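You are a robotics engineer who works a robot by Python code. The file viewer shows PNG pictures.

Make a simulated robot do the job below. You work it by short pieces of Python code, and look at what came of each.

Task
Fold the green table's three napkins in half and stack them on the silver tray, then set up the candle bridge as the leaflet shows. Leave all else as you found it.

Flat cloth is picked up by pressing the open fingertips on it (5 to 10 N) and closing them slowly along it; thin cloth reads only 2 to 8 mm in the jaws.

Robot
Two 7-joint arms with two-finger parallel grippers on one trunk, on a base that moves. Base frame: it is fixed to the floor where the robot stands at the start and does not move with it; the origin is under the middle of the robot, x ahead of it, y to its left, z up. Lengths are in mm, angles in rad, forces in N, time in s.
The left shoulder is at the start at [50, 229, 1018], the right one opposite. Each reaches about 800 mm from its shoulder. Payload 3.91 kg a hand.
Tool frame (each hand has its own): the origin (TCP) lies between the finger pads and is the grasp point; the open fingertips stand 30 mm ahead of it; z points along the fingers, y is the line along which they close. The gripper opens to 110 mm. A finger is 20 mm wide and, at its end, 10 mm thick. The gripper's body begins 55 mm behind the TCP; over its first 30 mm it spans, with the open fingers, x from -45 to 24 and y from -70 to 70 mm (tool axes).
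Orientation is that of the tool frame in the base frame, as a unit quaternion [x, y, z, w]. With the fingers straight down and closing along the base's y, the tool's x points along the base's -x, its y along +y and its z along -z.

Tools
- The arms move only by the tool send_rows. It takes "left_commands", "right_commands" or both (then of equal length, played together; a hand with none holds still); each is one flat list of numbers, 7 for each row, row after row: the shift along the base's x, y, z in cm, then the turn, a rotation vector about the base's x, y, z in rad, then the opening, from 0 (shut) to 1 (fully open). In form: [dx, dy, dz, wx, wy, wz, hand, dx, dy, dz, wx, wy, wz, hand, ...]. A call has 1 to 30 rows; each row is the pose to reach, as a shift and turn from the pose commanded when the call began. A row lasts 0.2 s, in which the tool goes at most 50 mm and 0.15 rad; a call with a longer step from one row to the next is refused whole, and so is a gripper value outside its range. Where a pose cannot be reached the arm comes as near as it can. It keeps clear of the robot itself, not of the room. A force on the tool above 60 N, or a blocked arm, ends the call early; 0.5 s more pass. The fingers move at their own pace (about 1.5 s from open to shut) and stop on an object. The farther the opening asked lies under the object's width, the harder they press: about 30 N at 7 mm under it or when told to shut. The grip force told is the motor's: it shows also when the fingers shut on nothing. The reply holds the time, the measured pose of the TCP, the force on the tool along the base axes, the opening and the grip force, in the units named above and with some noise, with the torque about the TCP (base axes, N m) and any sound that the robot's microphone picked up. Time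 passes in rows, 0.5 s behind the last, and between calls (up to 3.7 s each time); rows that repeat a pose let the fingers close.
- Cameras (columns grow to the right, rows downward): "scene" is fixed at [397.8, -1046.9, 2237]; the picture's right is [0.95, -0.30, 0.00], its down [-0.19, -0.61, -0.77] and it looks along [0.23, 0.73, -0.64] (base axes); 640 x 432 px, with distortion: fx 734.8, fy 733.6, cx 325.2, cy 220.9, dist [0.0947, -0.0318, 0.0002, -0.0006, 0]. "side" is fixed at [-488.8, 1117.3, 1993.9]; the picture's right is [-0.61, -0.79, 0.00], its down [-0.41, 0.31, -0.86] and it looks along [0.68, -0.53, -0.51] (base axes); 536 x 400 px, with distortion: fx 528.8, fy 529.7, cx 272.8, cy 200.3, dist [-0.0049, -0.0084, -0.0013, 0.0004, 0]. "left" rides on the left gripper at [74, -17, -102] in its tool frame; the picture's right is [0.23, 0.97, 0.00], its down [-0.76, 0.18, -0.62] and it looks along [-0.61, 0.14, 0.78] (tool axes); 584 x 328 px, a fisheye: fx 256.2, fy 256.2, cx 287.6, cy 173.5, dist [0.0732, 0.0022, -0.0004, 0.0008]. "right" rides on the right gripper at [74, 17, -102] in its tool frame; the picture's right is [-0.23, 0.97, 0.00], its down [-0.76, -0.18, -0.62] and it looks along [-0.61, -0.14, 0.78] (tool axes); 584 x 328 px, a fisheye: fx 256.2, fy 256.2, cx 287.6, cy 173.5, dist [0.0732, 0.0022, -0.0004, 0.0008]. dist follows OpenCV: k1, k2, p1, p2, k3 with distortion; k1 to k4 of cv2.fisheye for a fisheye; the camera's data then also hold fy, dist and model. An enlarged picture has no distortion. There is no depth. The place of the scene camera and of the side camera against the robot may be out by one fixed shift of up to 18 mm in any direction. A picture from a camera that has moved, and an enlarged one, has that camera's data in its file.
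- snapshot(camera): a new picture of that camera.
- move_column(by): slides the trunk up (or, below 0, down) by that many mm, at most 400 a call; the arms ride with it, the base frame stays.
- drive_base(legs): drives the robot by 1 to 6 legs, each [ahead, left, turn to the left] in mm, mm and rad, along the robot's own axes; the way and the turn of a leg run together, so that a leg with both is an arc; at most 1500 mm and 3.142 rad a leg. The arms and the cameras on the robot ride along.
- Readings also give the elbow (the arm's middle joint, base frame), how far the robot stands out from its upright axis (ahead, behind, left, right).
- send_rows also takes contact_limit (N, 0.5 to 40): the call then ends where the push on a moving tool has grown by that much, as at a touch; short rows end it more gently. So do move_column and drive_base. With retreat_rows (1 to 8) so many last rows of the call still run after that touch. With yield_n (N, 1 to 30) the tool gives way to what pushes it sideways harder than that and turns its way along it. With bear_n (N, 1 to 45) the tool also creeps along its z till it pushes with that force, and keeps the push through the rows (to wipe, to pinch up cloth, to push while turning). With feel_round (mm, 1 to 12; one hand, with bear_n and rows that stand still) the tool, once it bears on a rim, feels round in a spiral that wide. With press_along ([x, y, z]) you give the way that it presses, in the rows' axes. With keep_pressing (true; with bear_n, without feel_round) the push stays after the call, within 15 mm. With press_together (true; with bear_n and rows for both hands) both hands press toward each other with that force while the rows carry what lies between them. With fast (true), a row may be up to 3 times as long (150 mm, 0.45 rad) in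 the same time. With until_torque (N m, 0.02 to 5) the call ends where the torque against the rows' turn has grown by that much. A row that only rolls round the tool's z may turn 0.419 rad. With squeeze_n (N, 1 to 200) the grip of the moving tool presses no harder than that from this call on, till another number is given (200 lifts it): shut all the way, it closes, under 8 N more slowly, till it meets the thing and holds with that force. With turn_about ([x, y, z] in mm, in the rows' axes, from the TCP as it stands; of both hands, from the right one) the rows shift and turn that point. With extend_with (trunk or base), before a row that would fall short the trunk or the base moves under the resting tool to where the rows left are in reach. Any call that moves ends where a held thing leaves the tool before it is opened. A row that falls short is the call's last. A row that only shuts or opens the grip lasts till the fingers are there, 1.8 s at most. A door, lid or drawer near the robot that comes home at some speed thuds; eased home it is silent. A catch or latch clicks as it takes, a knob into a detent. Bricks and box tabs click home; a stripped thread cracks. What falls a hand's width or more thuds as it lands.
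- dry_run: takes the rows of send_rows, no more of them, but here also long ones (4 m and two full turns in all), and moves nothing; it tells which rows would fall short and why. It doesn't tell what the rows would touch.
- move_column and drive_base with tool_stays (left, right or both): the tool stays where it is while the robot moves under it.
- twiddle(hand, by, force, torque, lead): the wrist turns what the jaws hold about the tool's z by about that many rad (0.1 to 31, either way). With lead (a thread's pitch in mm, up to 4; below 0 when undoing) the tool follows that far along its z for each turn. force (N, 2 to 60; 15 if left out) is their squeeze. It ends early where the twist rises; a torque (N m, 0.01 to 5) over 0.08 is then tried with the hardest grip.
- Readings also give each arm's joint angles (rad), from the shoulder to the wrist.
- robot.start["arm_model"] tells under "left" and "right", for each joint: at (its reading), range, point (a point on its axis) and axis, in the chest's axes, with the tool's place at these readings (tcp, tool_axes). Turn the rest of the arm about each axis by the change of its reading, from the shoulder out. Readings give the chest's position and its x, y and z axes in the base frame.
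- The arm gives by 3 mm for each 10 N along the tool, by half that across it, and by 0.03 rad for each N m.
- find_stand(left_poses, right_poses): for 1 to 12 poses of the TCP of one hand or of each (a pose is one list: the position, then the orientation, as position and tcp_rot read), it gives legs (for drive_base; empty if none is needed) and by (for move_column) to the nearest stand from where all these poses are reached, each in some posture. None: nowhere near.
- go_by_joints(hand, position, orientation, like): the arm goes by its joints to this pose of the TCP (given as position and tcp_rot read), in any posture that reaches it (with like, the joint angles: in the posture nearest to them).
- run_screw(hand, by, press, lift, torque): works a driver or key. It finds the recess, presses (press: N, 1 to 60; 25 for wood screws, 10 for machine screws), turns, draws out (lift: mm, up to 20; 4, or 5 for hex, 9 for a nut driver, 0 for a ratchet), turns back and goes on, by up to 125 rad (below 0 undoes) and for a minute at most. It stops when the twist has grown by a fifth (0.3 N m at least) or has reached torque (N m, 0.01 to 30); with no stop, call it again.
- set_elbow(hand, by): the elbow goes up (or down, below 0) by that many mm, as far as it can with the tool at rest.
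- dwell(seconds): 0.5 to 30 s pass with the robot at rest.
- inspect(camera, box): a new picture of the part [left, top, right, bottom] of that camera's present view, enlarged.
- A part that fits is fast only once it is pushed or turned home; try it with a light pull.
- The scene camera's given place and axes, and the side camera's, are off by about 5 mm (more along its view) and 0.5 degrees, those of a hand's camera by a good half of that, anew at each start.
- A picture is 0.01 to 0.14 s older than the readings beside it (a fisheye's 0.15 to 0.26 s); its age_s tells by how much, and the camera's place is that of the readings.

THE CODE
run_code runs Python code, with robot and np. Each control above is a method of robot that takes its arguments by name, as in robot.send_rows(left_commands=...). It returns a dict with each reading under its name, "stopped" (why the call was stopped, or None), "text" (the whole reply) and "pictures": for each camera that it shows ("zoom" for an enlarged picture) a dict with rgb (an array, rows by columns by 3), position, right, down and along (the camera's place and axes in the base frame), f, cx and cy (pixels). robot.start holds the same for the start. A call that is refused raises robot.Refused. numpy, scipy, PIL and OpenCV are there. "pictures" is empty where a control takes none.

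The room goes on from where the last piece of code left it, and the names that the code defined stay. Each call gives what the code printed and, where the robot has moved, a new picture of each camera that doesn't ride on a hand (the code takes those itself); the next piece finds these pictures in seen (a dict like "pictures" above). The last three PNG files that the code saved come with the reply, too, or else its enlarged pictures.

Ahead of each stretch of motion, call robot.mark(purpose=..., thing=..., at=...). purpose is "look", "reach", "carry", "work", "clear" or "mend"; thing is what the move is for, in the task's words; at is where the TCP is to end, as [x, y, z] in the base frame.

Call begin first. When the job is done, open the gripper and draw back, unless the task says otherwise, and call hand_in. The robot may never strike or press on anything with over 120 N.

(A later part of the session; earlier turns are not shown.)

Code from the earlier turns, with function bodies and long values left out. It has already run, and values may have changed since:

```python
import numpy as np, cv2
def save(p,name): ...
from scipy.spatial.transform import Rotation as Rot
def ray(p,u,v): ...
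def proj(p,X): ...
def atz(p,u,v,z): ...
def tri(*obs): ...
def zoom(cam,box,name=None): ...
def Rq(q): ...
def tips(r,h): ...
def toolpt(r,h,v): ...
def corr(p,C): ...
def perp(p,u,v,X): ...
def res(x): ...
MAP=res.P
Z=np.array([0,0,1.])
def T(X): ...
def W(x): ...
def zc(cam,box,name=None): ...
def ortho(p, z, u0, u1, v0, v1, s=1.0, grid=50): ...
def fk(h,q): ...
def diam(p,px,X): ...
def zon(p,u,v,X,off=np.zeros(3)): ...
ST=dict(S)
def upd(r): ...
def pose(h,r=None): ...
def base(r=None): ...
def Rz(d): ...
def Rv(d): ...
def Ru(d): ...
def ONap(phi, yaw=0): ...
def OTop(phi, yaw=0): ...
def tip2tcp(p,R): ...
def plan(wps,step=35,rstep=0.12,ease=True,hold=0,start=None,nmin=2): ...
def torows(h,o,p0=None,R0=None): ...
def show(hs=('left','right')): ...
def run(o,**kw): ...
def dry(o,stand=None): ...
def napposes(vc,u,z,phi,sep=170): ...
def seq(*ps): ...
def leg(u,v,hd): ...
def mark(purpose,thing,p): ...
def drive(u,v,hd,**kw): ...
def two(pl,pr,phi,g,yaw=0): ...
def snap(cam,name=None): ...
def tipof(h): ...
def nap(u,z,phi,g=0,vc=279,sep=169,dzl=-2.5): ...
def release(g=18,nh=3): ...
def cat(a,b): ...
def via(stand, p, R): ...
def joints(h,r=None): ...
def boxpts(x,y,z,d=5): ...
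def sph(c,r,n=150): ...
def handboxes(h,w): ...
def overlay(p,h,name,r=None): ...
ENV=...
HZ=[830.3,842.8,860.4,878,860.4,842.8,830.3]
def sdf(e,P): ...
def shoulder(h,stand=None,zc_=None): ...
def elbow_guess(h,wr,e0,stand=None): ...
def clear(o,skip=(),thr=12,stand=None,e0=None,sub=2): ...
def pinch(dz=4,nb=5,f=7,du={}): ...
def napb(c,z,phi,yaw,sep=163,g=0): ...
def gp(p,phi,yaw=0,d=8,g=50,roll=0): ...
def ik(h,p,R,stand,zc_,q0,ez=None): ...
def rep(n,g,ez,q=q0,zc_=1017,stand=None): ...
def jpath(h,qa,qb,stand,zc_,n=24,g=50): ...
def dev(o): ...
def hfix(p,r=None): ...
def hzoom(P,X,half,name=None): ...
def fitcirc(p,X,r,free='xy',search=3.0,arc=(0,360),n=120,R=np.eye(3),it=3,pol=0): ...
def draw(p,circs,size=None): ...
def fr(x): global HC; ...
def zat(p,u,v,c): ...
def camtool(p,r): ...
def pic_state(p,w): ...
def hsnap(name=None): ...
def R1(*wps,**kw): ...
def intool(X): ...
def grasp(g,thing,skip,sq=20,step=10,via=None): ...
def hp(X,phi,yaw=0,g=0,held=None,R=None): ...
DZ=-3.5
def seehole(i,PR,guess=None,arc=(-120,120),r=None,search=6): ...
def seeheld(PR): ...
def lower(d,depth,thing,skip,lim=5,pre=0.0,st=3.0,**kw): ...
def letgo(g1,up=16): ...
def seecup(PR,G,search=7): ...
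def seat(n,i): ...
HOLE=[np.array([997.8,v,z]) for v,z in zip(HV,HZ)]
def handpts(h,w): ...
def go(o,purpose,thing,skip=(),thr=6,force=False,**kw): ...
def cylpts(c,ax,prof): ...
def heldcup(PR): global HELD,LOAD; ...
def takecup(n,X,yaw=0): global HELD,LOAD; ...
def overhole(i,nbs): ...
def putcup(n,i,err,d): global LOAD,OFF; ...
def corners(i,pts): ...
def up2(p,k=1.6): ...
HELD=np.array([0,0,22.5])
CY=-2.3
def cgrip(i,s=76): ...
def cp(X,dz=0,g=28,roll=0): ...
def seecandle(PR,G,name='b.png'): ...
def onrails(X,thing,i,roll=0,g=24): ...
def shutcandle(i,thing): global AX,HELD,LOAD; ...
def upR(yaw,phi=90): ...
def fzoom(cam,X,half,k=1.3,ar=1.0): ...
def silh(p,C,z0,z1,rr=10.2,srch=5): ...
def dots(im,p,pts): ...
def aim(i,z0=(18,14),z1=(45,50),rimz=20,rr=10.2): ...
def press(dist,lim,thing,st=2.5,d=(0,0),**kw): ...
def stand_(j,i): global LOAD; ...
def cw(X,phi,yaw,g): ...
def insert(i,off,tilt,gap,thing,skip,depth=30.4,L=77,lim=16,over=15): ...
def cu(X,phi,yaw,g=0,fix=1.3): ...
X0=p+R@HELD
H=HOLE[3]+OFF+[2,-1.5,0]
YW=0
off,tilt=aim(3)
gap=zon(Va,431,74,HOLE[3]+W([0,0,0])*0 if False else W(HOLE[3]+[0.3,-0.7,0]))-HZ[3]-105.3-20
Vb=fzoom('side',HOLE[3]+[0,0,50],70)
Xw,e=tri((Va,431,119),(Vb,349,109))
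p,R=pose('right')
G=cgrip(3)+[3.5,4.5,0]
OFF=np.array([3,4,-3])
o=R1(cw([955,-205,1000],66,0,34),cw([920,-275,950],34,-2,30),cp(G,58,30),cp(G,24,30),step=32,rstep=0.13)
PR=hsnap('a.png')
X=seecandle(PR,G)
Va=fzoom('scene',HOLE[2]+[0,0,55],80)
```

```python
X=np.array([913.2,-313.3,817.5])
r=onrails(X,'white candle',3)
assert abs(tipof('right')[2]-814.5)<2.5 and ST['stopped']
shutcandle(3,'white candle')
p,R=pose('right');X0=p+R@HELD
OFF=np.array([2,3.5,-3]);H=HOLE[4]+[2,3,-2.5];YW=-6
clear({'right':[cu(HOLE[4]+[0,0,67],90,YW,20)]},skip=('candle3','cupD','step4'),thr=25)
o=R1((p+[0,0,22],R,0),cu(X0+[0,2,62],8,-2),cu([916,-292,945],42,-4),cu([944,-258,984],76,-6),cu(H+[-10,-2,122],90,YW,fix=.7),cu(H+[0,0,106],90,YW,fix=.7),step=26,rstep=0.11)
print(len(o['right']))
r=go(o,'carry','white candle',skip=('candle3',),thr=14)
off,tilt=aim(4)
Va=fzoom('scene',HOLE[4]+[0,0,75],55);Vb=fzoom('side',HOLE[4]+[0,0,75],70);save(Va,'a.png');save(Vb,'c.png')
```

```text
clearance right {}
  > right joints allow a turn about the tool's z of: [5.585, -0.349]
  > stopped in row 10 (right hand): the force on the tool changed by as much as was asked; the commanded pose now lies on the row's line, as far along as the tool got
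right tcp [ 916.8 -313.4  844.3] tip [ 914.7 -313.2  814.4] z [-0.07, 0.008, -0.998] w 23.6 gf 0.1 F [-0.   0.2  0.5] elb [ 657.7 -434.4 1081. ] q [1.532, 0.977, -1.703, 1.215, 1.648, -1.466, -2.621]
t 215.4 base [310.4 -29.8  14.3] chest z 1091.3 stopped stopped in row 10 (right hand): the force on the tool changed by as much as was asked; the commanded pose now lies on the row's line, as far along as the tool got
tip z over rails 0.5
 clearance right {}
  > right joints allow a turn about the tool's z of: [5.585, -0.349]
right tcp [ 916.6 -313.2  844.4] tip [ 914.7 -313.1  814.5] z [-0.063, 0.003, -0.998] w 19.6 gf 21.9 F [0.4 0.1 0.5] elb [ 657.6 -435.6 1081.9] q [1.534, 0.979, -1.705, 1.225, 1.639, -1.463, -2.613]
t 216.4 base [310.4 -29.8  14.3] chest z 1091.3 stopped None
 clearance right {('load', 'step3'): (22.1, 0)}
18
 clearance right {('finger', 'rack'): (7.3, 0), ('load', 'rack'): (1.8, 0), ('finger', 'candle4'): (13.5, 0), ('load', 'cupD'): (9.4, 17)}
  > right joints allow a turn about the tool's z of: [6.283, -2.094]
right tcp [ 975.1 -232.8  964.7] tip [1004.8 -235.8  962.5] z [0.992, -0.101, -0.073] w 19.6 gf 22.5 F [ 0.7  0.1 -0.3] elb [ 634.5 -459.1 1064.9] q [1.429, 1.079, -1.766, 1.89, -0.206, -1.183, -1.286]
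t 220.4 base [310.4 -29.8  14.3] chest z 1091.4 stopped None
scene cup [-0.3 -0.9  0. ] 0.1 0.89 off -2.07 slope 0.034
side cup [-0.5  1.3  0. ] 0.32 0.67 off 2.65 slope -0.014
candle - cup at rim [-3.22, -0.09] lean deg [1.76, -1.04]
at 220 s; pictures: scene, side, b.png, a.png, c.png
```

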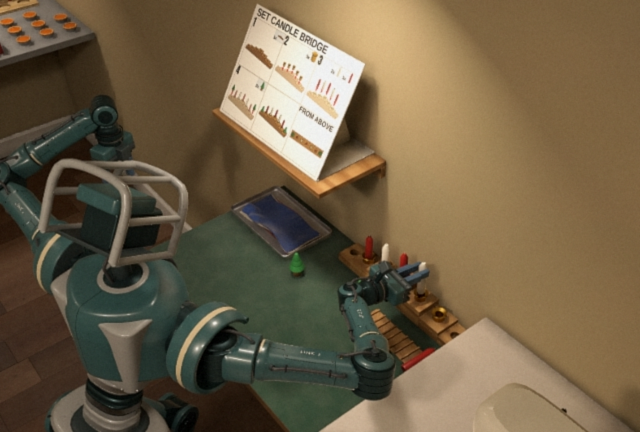

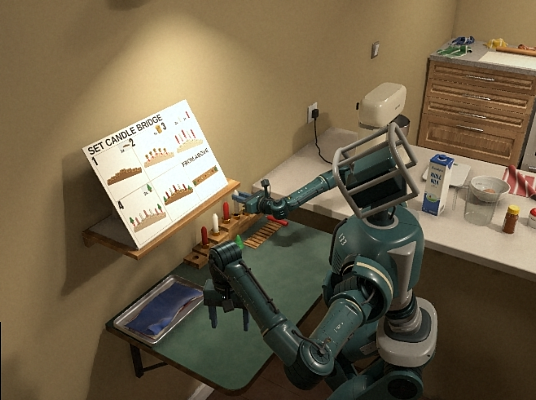

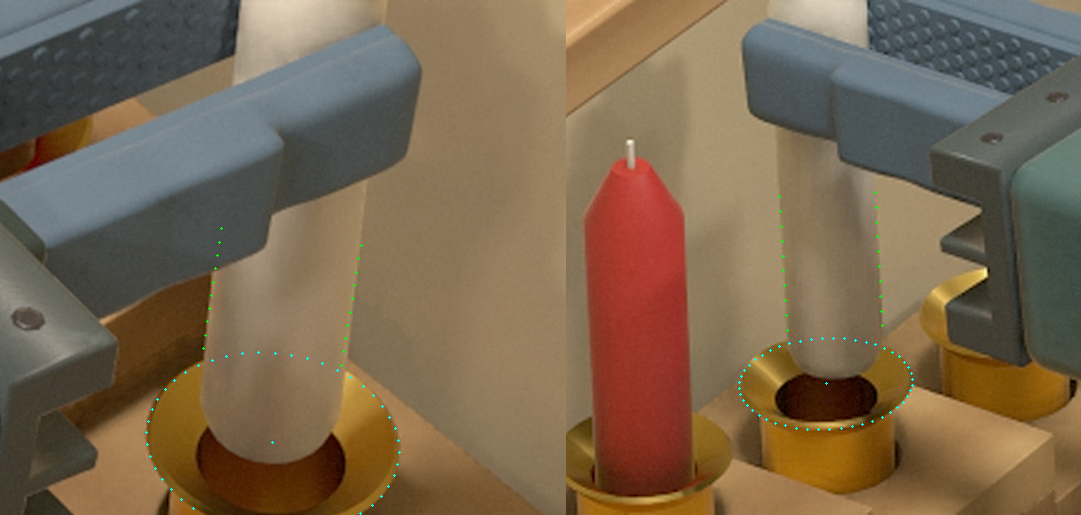

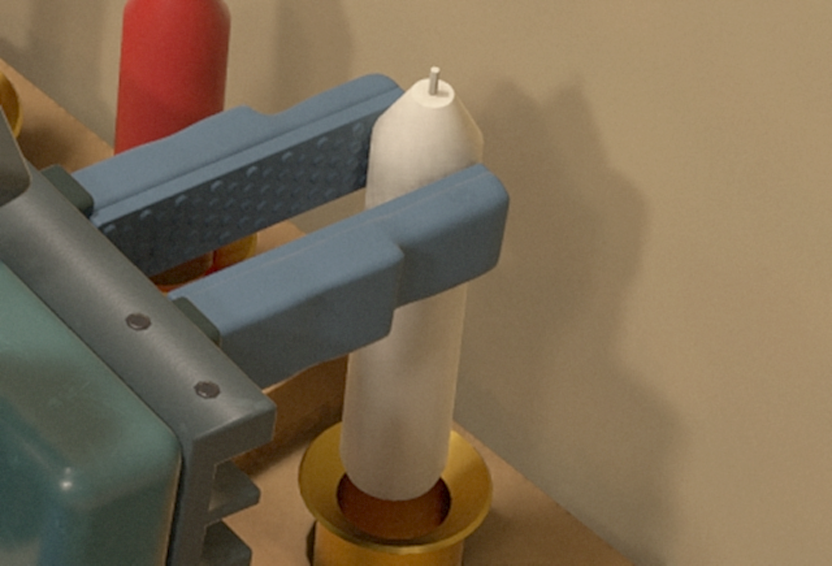

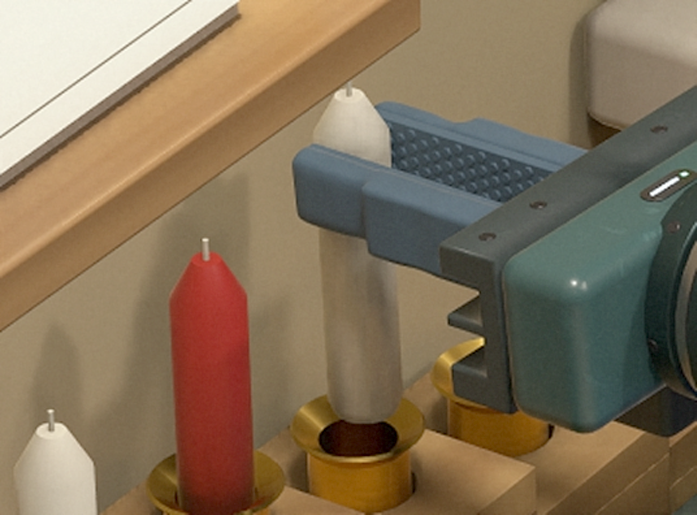

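```python
Xw,e=tri((Va,433,93),(Vb,349,96));Xw=T(Xw)-HOLE[4];print('wick base',Xw,e)
gap=Xw[2]-100.3-20;l2=(Xw[:2]-np.array([-1.0,-0.1])-off)/(Xw[2]-20);print(gap,np.degrees(l2))
lean=0.4*tilt+0.6*l2
dep=insert(4,off+lean*gap*0.3,lean,gap,'white candle',('candle3','cupD','step4'))
Va=fzoom('scene',HOLE[4]+[0,0,50],55);Vb=fzoom('side',HOLE[4]+[0,0,50],70);save(Va,'b.png');save(Vb,'c.png')
```

```text
wick base [ -1.2  -0.5 124.9] [0.1, 0.1]
4.576588244253301 [ 1.7 -0.2]
 clearance right {}
 clearance right {}
  > right joints allow a turn about the tool's z of: [6.109, -2.094]
  > stopped in row 15 (right hand): the force on the tool changed by as much as was asked; the commanded pose now lies on the row's line, as far along as the tool got
right tcp [ 976.  -231.5  927.5] tip [1005.8 -234.6  926.7] z [0.994, -0.101, -0.027] w 19.6 gf 22.3 F [0.2 0.3 2.9] elb [ 640.5 -449.3 1045. ] q [1.326, 1.035, -1.778, 1.82, -0.353, -1.208, -1.176]
t 224.1 base [310.4 -29.8  14.3] chest z 1091.2 stopped stopped in row 15 (right hand): the force on the tool changed by as much as was asked; the commanded pose now lies on the row's line, as far along as the tool got
in by 31.4 moment [0.07, -0.16, 0.01]
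at 224 s; pictures: scene, side, b.png, c.png
```

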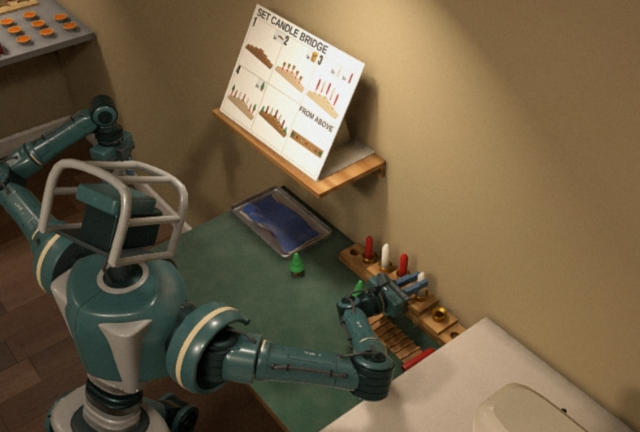

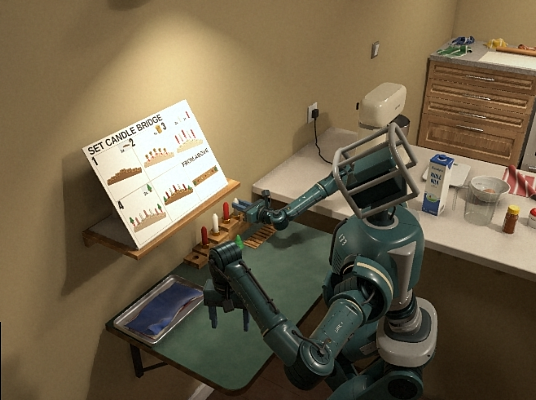

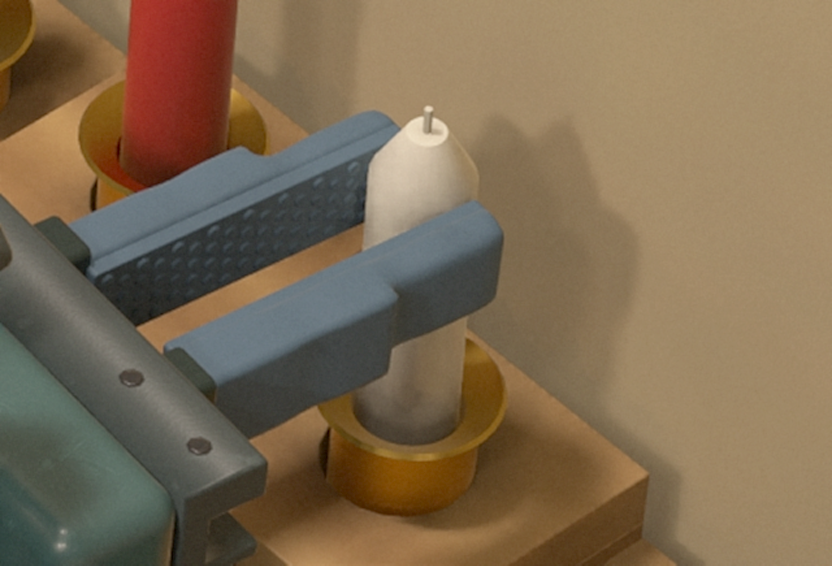

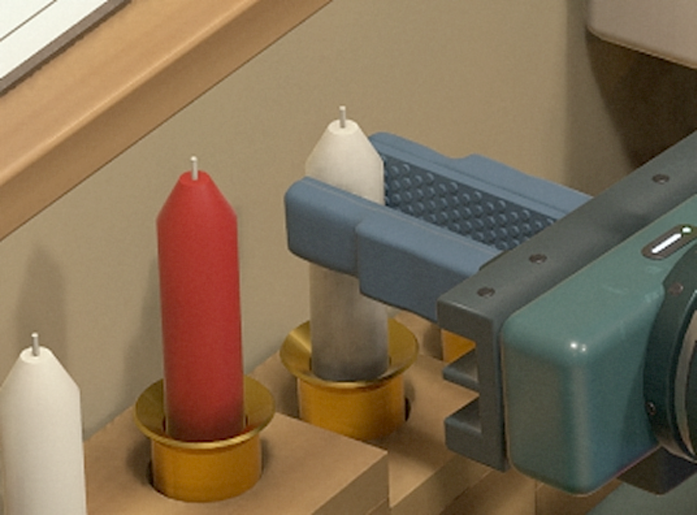

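```python
Xw,e=tri((Va,428,107),(Vb,342,107));print('wick',T(Xw)-HOLE[4],e)
PRo=PR;PR=hsnap();p,R=pose('right')
for uv in((104,245),(466,195),(88,293),(500,251)):
    o_,d=ray(PR,*uv);o_=R.T@(T(o_)-p);d=R.T@T(d)
    print(uv,[o_+d*(z-o_[2])/d[2] for z in(-55,-57,-60)],[o_+d*(x-o_[0])/d[0] for x in(20,22)])
Cz=zc('side',[245,178,305,225],'a.png');Cy=zc('scene',[420,305,510,385],'b.png')
# counter edges in the last hover picture of the hand camera
save(np.hstack([ortho(PRo,z,800,1000,-480,-330,3,10) for z in(877,917)]),'c.png')
```

```text
wick [-1.2  1.1 96.1] [0.0, 0.0]
  pose moved since reading [-1.4  0.6 -0.5]
(104, 245) [array([ 22.7, -58.9, -55. ]), array([ 25. , -55.3, -57. ]), array([ 28.5, -49.9, -60. ])] [array([ 20. , -62.9, -52.7]), array([ 22. , -59.9, -54.4])]
(466, 195) [array([ 21.9,  56.8, -55. ]), array([ 24.3,  55.1, -57. ]), array([ 27.9,  52.5, -60. ])] [array([ 20. ,  58.2, -53.4]), array([ 22. ,  56.8, -55.1])]
(88, 293) [array([ -16.5, -111.1,  -55. ]), array([ -12.3, -105.1,  -57. ]), array([ -6.1, -96.2, -60. ])] [array([ 20. , -58.5, -72.6]), array([ 22. , -55.6, -73.6])]
(500, 251) [array([-16.6,  84.2, -55. ]), array([-12.5,  81.3, -57. ]), array([ -6.3,  76.8, -60. ])] [array([ 20. ,  57.9, -72.7]), array([ 22. ,  56.4, -73.7])]
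at 224 s; pictures: a.png, b.png, c.png
```

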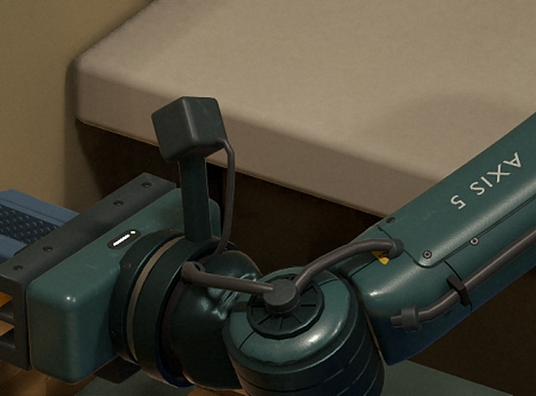

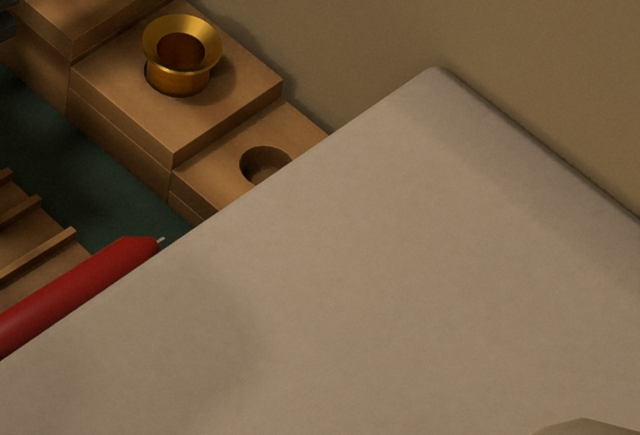

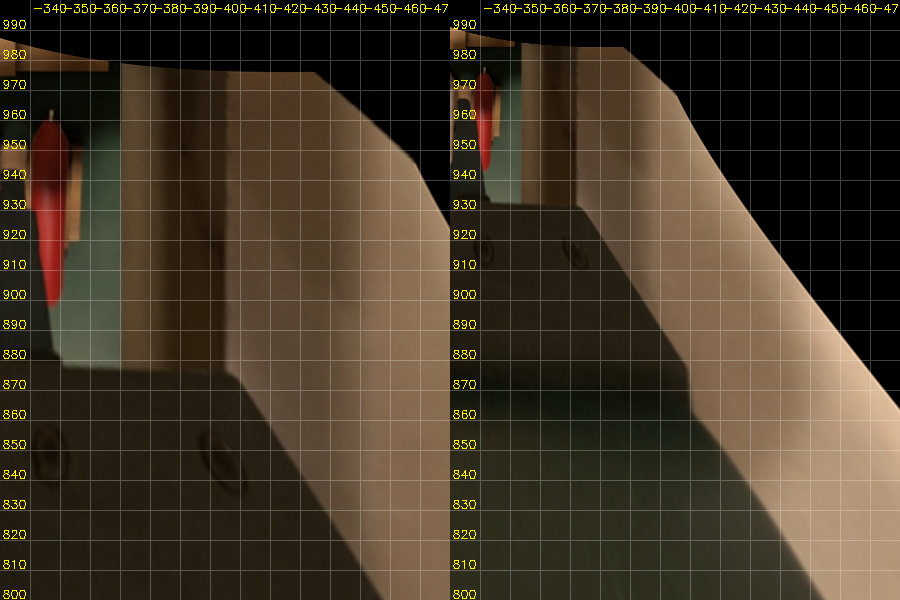

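```python
def atu(p,a,b,u):
    o_,d=ray(p,a,b);o_=T(o_);d=T(d);return o_+d*(u-o_[0])/d[0]
print('side: lower',atu(Cz,77,120,1041),'upper',atu(Cz,78,60,1039),'scene corner',atu(Cy,438,67,1040))
# lower edge: intersect the planes through the side camera and the hand camera
o1_,d1=ray(Cz,230,168);o1_=T(o1_);d1=T(d1);o2_=T(PRo['position'])-[3,4,-3];d2=np.array([0,-405.3-4,877+3])-o2_
A=np.array([[d1[1],-d2[1]],[d1[2],-d2[2]]]);t=np.linalg.solve(A,(o2_-o1_)[1:]);print('lower edge',o1_+d1*t[0])
o1_,d1=ray(Cz,230,168);o3_,d3=ray(Cy,250,190);o3_=T(o3_);d3=T(d3);print('scene silhouette',[o3_+d3*(z-o3_[2])/d3[2] for z in(910,914,918)])
```

```text
side: lower [1041.  -418.9  877.5] upper [1039.  -418.2  913.1] scene corner [1040.  -415.7  912.5]
lower edge [ 939.3 -402.   888.8]
scene silhouette [array([ 926.2, -412.1,  910. ]), array([ 923.4, -414.2,  914. ]), array([ 920.6, -416.4,  918. ])]
at 224 s; pictures: none, as the robot has not moved
```

```python
ENV['counter']=('b',(-400,1043),(-1100,-410),(877,918))
def handboxes(h,w):
    B=[]
    for s in(-1,1):
        for t,z in((10,(10,30)),(16,(-40,10)),(17,(-56,-40))): B.append(((-10,10),tuple(sorted((s*w/2,s*(w/2+t)))),z))
    B+=[((-22,22),(-58,58),(-74,-54)),((-24,24),(-61,61),(-110,-74)),((-47,-22),(-20,20),(-115,-70))]
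    return B
stand_(3,4);RL=-9
print(cp([0,0,0],0,30,RL)[1][:,2].round(3).tolist())
def cpa(X,back,g,roll):
    t=cp(X,0,g,roll);return (t[0]-back*(Rz(CY)@Ru(roll)@[0,0,-1.]),t[1],g)
p,R=pose('right');X0=p+R@HELD;o1={'right':[(p+[0,0,2.5],R,36)]};st={'right':o1['right'][-1]}
G=cgrip(4)+[4,4,0];G[2]=821+DZ;OFF=np.array([3.5,3.5,-3])
clear({'right':[(lambda g:(g[0]-OFF,g[1],g[2]))(cpa(G,1.6,24,RL))]},skip=('candle4','rack'),thr=20)
Rm=Ru(-4)@OTop(34,-2)
o=cat(o1,R1((p-26*R[:,2]+[0,0,12],R,36),cw([944,-256,952],68,-4,34),(np.array([918,-312,932])-25.7*Rm[:,2],Rm,30),cpa(G,58,30,RL),cpa(G,24,30,RL),step=32,rstep=0.13,start=st))
print(len(o['right']))
r=go(o,'reach','red candle',thr=12)
PR=hsnap('a.png');X=seecandle(PR,G)
Va=fzoom('scene',HOLE[3]+[0,0,55],80);save(Va,'c.png')
```

```text
[-0.076, -0.153, -0.985]
 clearance right {('finger', 'table'): (9.7, 0), ('body', 'counter'): (4.7, 0)}
21
 clearance right {('finger', 'candle3'): (6.8, 0.5)}
  > right joints allow a turn about the tool's z of: [5.585, -0.349]
right tcp [ 914.  -350.1  865.2] tip [ 911.2 -354.6  835.7] z [-0.094, -0.152, -0.984] w 29.6 gf 0.0 F [-0.2 -0.2  0.2] elb [ 657.3 -436.5 1088. ] q [1.567, 0.986, -1.7, 1.21, 1.522, -1.6, -2.634]
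t 228.7 base [310.4 -29.8  14.3] chest z 1091.4 stopped None
candle v -356.5 dv -0.6 yaw -2.25 r 10.3
at 229 s; pictures: scene, side, a.png, b.png, c.png
```

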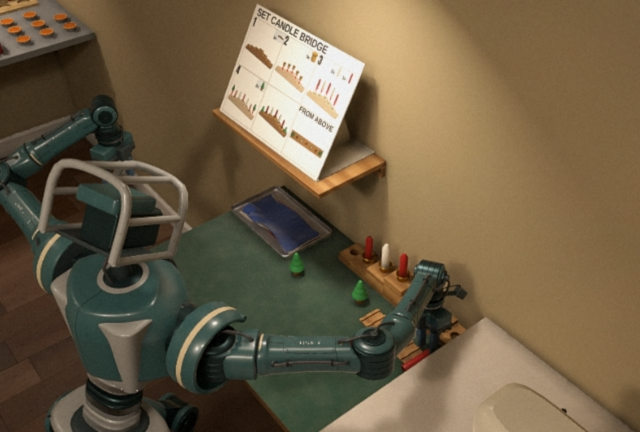

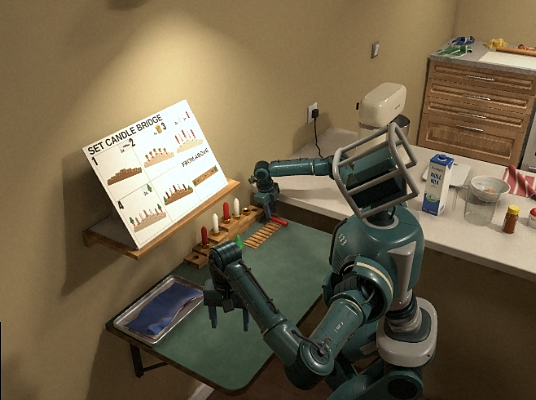

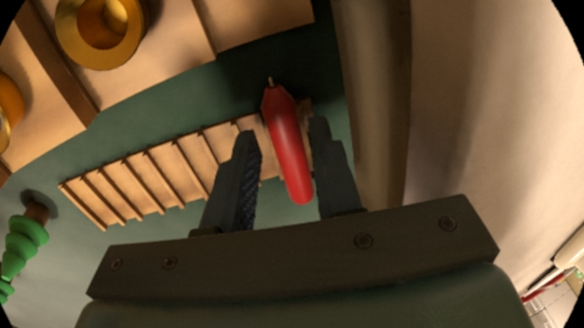

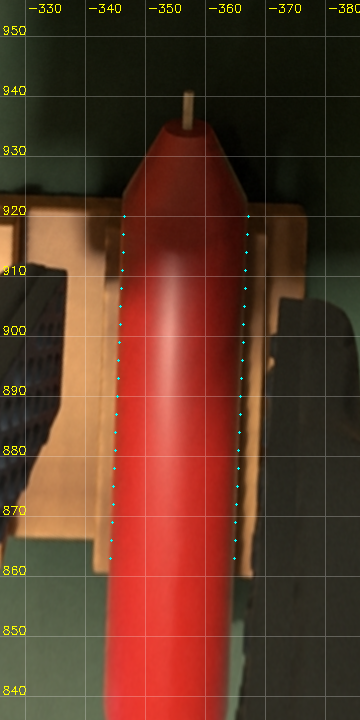

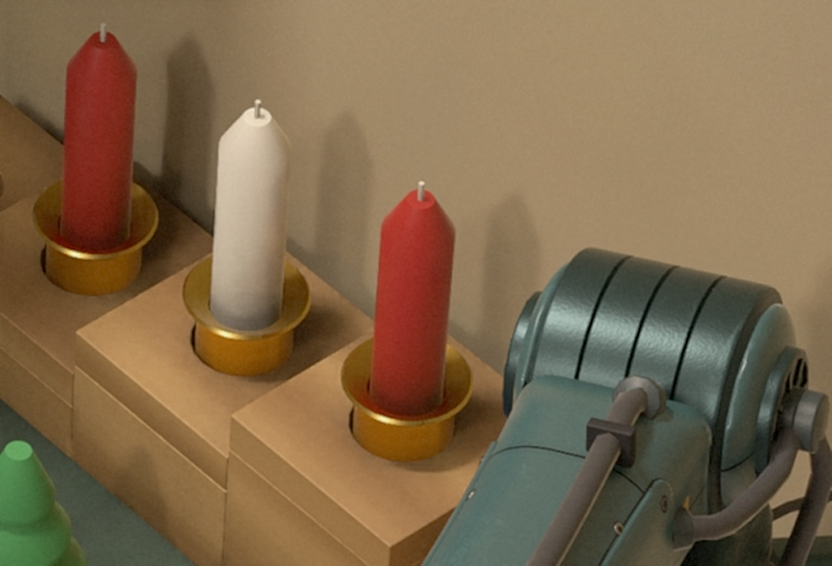

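```python
print('counter lower edge',T(atz(PR,411,100,874)),T(atz(PR,406,190,874)))
X=np.array([911.2,-356.4,817.8])
p,R=pose('right');h=(p-cpa(X,0,24,RL)[0])[2]/np.cos(np.radians(9))
L=[cpa(X,z,24,RL) for z in [h-3]+list(np.linspace(h-3,5,4)[1:])+[3,1,-1,-2.5,-4]]
r=go({'right':L},'reach','red candle',skip=('candle4','rack'),contact_limit=3);print(ST['right_moment'])
p,R=pose('right');print('axis behind tips',30-(R.T@(X-p))[2],R.T@(X-p))
PR=hsnap();hzoom(PR,X,45,'a.png');save(fzoom('side',[907,-365,860],62),'c.png');save(fzoom('scene',[907,-400,915],50),'b.png')
```

```text
counter lower edge [ 935.9 -411.6  874. ] [ 876.6 -412.8  874. ]
 clearance right {('body', 'counter'): (3.3, 8), ('finger', 'table'): (4.5, 8)}
  > right joints allow a turn about the tool's z of: [5.585, -0.349]
  > stopped in row 8 (right hand): the force on the tool changed by as much as was asked; the commanded pose now lies on the row's line, as far along as the tool got
right tcp [ 914.7 -351.3  845.8] tip [ 912.3 -355.9  816.3] z [-0.079, -0.155, -0.985] w 23.6 gf 0.0 F [ 0.  -0.2  0.4] elb [ 657.1 -436.3 1085.1] q [1.552, 0.986, -1.74, 1.21, 1.525, -1.534, -2.618]
t 230.8 base [310.4 -29.8  14.3] chest z 1091.7 stopped stopped in row 8 (right hand): the force on the tool changed by as much as was asked; the commanded pose now lies on the row's line, as far along as the tool got
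[0.05, 0.01, 0.0]
axis behind tips 1.3612140697285469 [-1.2  0.8 28.6]
at 231 s; pictures: scene, side, a.png, c.png, b.png
```

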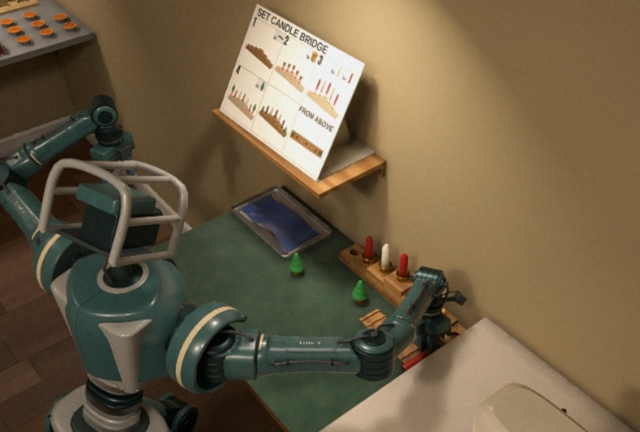

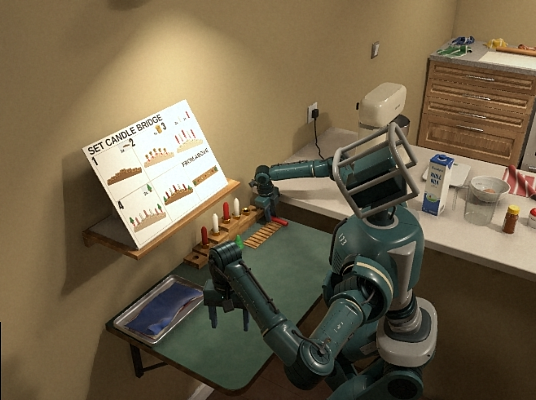

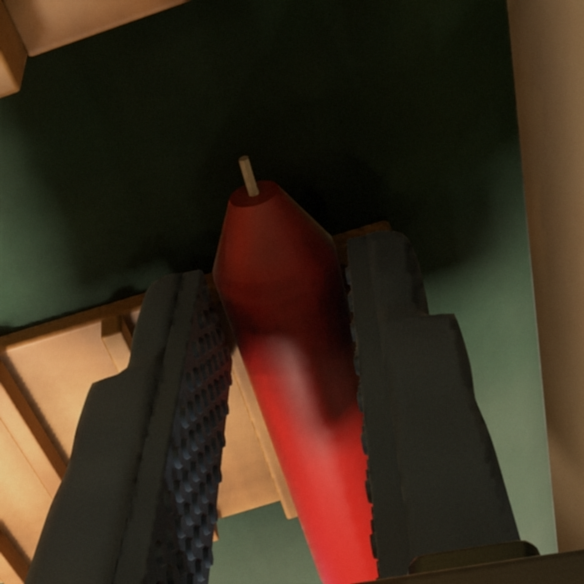

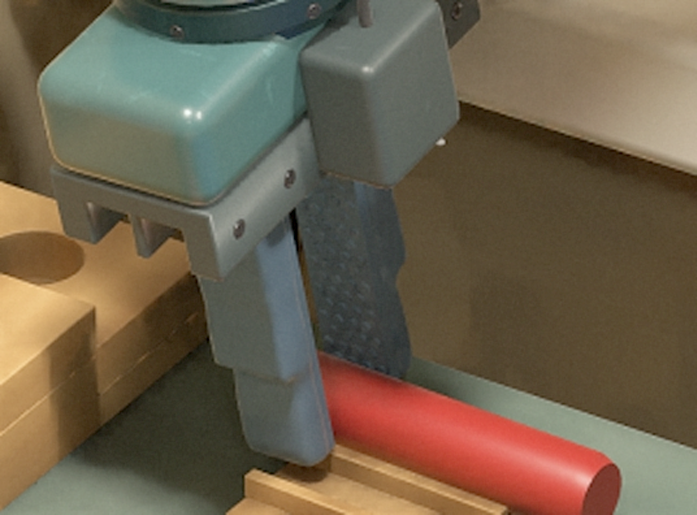

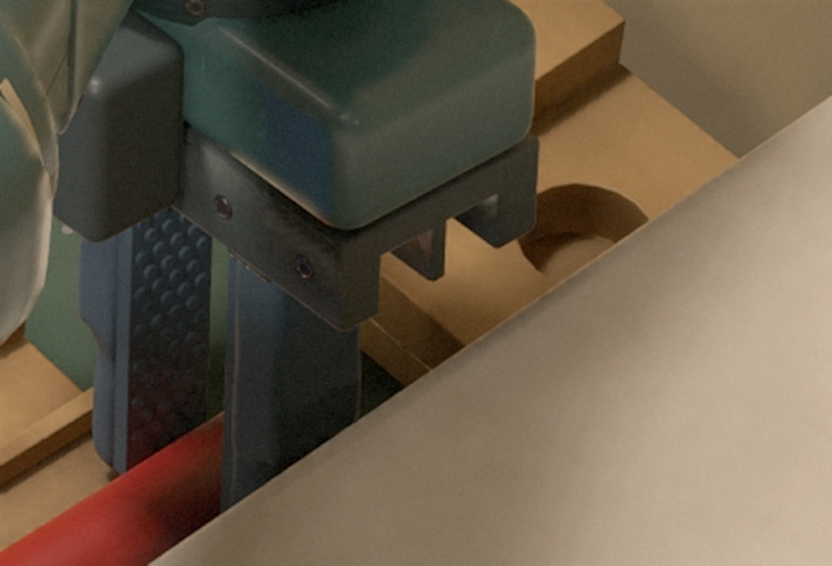

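```python
Vq=fzoom('scene',[907,-400,915],50);p,R=pose('right');cn=p+R@[-21,58,-54]-OFF;print('model corner',cn,'seen',T(atz(Vq,344,331,cn[2])))
print('counter silhouette',[T(atz(Vq,430,371,z)) for z in(911,915)])
```

```text
model corner [ 890.9 -402.1  912.9] seen [ 891.5 -398.2  912.9]
counter silhouette [array([ 898. , -412.7,  911. ]), array([ 895.3, -414.8,  915. ])]
at 231 s; pictures: 489_zoom.png
```

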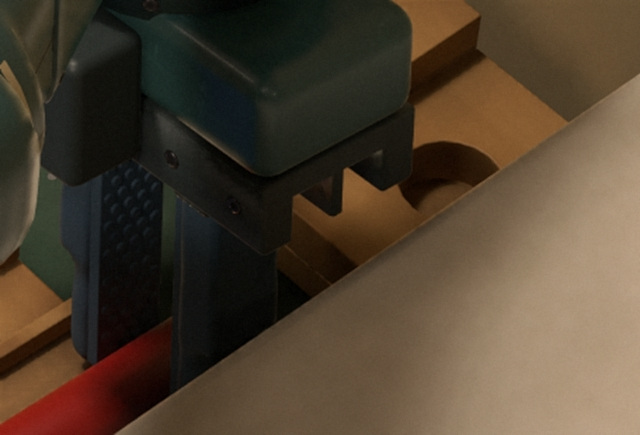

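```python
p,R=pose('right');dR=Rz(CY)@Ru(5)@Rz(-CY);Xa=p+R@[0,0,27.5]
p2=Xa+dR@(p-Xa)+[0,-0.4,-1.4];R2=dR@R
r=go({'right':[((p+p2)/2,Rot.from_rotvec(Rot.from_matrix(dR).as_rotvec()/2).as_matrix()@R,24),(p2,R2,24)]},'reach','red candle',skip=('candle4','rack','counter'),contact_limit=4)
PR=hsnap();shutcandle(4,'red candle')
p,R=pose('right');HELD=np.array([0,0,26.3]);X0=p+R@HELD
ENV['counter']=('b',(-400,1043),(-1100,-413),(877,918))
OFF=np.array([3.5,3,-2.5]);H=HOLE[5]+[5.5,3,-2];YW=-14
clear({'right':[cu(HOLE[5]+[0,0,67],90,YW,20)]},skip=('candle4','cupE','step5'),thr=25)
o=R1((p+[0,4,22],R,0),cu(X0+[0,12,62],8,-3),cu([914,-330,935],42,-8),cu([944,-316,968],76,-13),cu(H+[-10,0,122],90,YW,fix=.5),cu(H+[0,0,106],90,YW,fix=.5),step=26,rstep=0.11)
print(len(o['right']));clear({'right':[(a-OFF,b_,20) for a,b_,c in o['right']]},skip=('candle4',),thr=16);print(dry(o)['text'])
hzoom(hsnap(),X,45,'a.png')
```

```text
clearance right {}
  > right joints allow a turn about the tool's z of: [5.585, -0.175]
right tcp [ 913.9 -354.7  845. ] tip [ 911.9 -356.7  815.1] z [-0.067, -0.066, -0.996] w 23.6 gf 0.6 F [-0.2 -0.3  0.9] elb [ 648.2 -445.8 1081.9] q [1.532, 1.025, -1.707, 1.206, 1.58, -1.494, -2.665]
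t 231.6 base [310.4 -29.8  14.3] chest z 1091.8 stopped None
 clearance right {('body', 'counter'): (-2.9, 0)}
  > right joints allow a turn about the tool's z of: [5.585, -0.175]
right tcp [ 914.3 -354.2  844.9] tip [ 912.3 -356.2  815. ] z [-0.069, -0.069, -0.995] w 19.6 gf 22.3 F [ 0.3 -0.6  2.5] elb [ 650.  -444.3 1081.9] q [1.532, 1.019, -1.707, 1.203, 1.578, -1.499, -2.665]
t 232.3 base [310.4 -29.8  14.3] chest z 1091.8 stopped None
 clearance right {('forearm', 'counter'): (62.6, 0), ('load', 'step4'): (22.1, 0)}
18
 clearance right {('load', 'table'): (14.0, 0), ('body', 'counter'): (2.0, 0), ('finger', 'rack'): (5.7, 0), ('load', 'rack'): (1.7, 0), ('load', 'cupE'): (9.5, 17)}
every row is in reach
  pose moved since reading [-1.3  0.6  0.4]
at 232 s; pictures: scene, side, a.png
```

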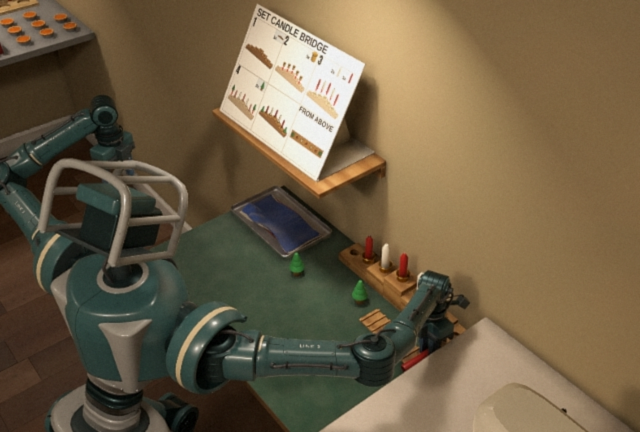

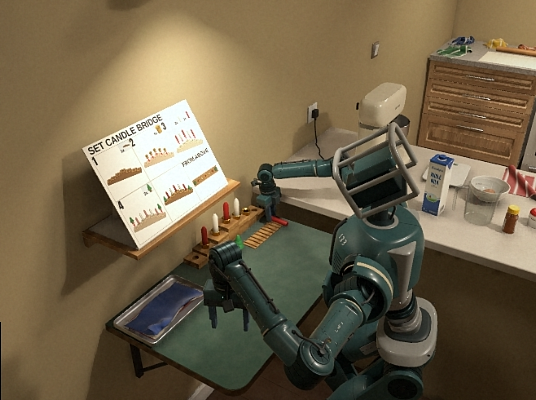

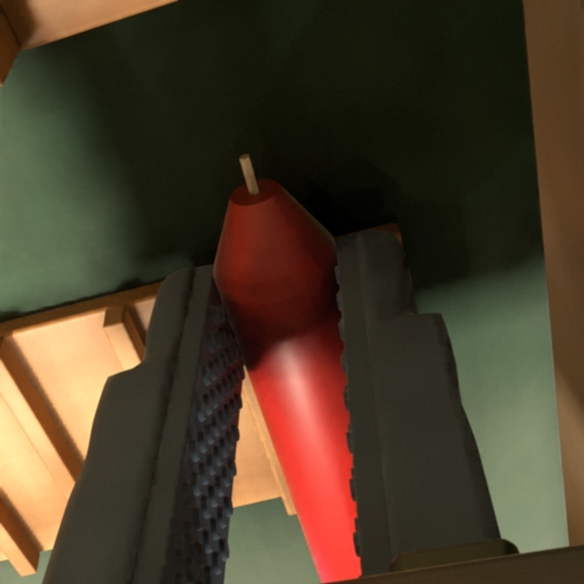

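```python
r=go(o,'carry','red candle',skip=('candle4',),thr=5)
off,tilt=aim(5)
Va=fzoom('scene',HOLE[5]+[0,0,75],55);Vb=fzoom('side',HOLE[5]+[0,0,75],70);save(Va,'a.png');save(Vb,'c.png')
```

```text
clearance right {('body', 'counter'): (2.0, 0), ('load', 'rack'): (1.7, 0)}
  > right joints allow a turn about the tool's z of: [6.283, -2.094]
right tcp [ 980.  -296.9  947. ] tip [1009.1 -304.   944.8] z [0.969, -0.236, -0.075] w 19.6 gf 22.1 F [ 0.2 -0.1 -0.2] elb [ 618.7 -473.2 1060.1] q [1.379, 1.147, -1.756, 1.834, -0.222, -1.203, -1.244]
t 236.3 base [310.4 -29.8  14.3] chest z 1091.5 stopped None
scene cup [-0.7 -0.5  0. ] 0.1 0.88 off 1.94 slope 0.002
side cup [ 1.1 -0.9  0. ] 0.44 0.47 off -1.25 slope -0.014
candle - cup at rim [2.09, -0.79] lean deg [0.69, 0.42]
at 236 s; pictures: scene, side, b.png, a.png, c.png
```

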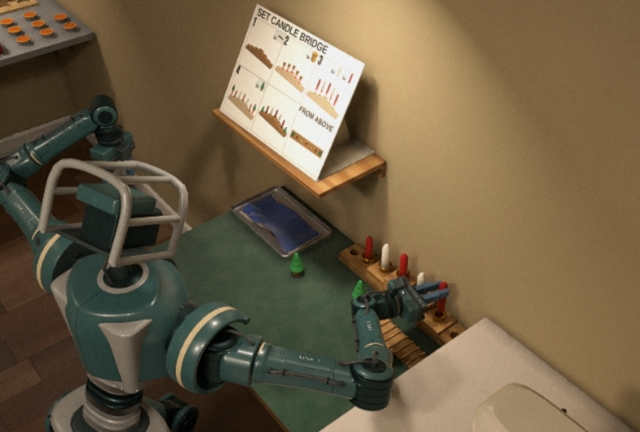

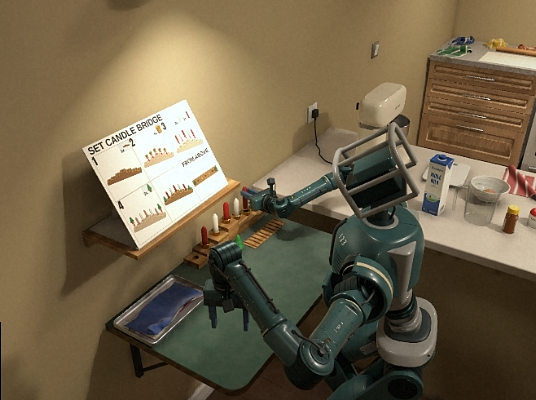

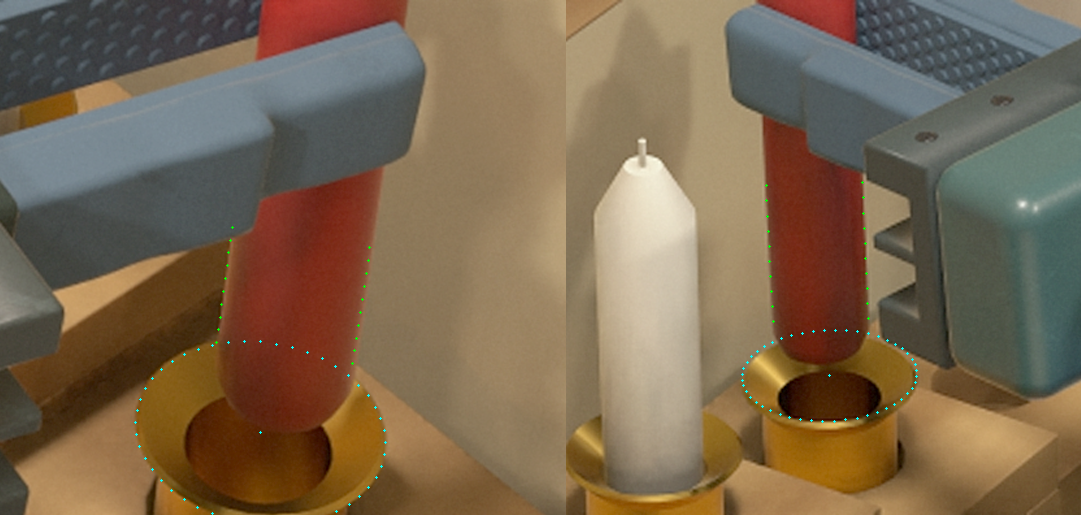

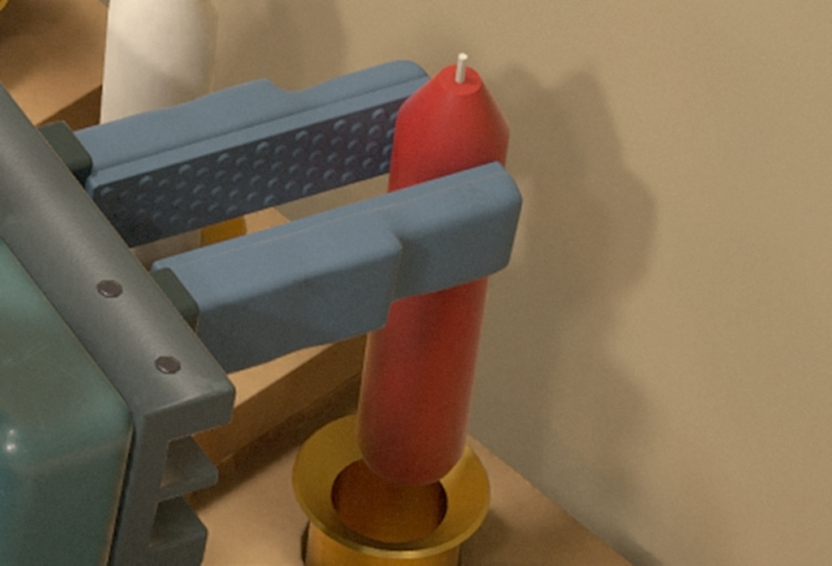

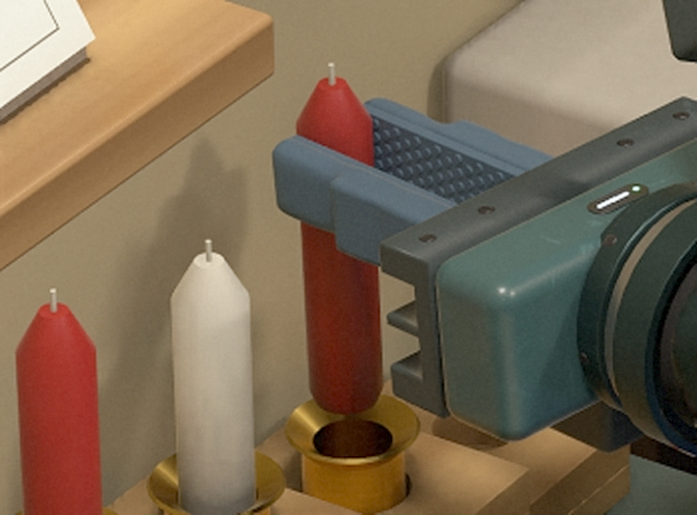

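```python
Xw,e=tri((Va,460,80),(Vb,332,83));Xw=T(Xw)-HOLE[5];print('wick base',Xw,e)
gap=Xw[2]-100.3-20;l2=(Xw[:2]-np.array([-0.4,-0.3])-off)/(Xw[2]-20);print(gap,np.degrees(l2))
lean=0.4*tilt+0.6*l2
dep=insert(5,off,lean,gap,'red candle',('candle4','cupE','step5'))
Va=fzoom('scene',HOLE[5]+[0,0,50],55);Vb=fzoom('side',HOLE[5]+[0,0,50],70);save(Va,'b.png');save(Vb,'c.png')
TR=[T(MAP['tree1']),T(MAP['tree2'])]
Vt=fzoom('side',TR[0]-[0,0,40],45,1.5);Vs=fzoom('scene',TR[0]-[0,0,40],40,1.4)
def profile(p,top):
    o_=T(p['position']);d=top-o_;e=np.array([d[1],-d[0],0]);e/=np.linalg.norm(e);s=6
    hs=np.arange(890,800,-1/s);xs=np.arange(-30,30,1/s);P=np.array([top[0],top[1],0])+hs[:,None,None]*Z+xs[None,:,None]*e
    m=proj(p,W(P.reshape(-1,3))).reshape(len(hs),len(xs),2).astype(np.float32);im=cv2.remap(np.ascontiguousarray(p['rgb']),m[...,0],m[...,1],cv2.INTER_CUBIC)
    for z in range(810,890,10): cv2.line(im,(0,(890-z)*s),(40,(890-z)*s),(255,255,255),1);cv2.putText(im,str(z),(2,(890-z)*s-2),0,0.4,(255,255,0),1)
    for x in range(-20,21,10): cv2.line(im,((x+30)*s,0),((x+30)*s,25),(255,255,255),1)
    return im
save(np.hstack([profile(Vt,TR[0]),profile(Vs,TR[0])]),'a.png')
```

```text
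wick base [  3.7  -0.1 126.8] [0.1, 0.1]
6.4965366892599405 [1.1 0.5]
 clearance right {}
 clearance right {}
  > right joints allow a turn about the tool's z of: [6.283, -2.094]
  > stopped in row 16 (right hand): the force on the tool changed by as much as was asked; the commanded pose now lies on the row's line, as far along as the tool got
right tcp [ 976.4 -296.6  908.2] tip [1005.5 -303.8  906.9] z [0.97, -0.239, -0.044] w 19.6 gf 22.5 F [ 1.  -0.3  3.4] elb [ 625.9 -465.3 1046. ] q [1.307, 1.103, -1.805, 1.773, -0.337, -1.237, -1.107]
t 240.2 base [310.4 -29.8  14.3] chest z 1091.2 stopped stopped in row 16 (right hand): the force on the tool changed by as much as was asked; the commanded pose now lies on the row's line, as far along as the tool got
in by 31.5 moment [0.03, -0.18, 0.02]
at 240 s; pictures: scene, side, b.png, c.png, a.png
```

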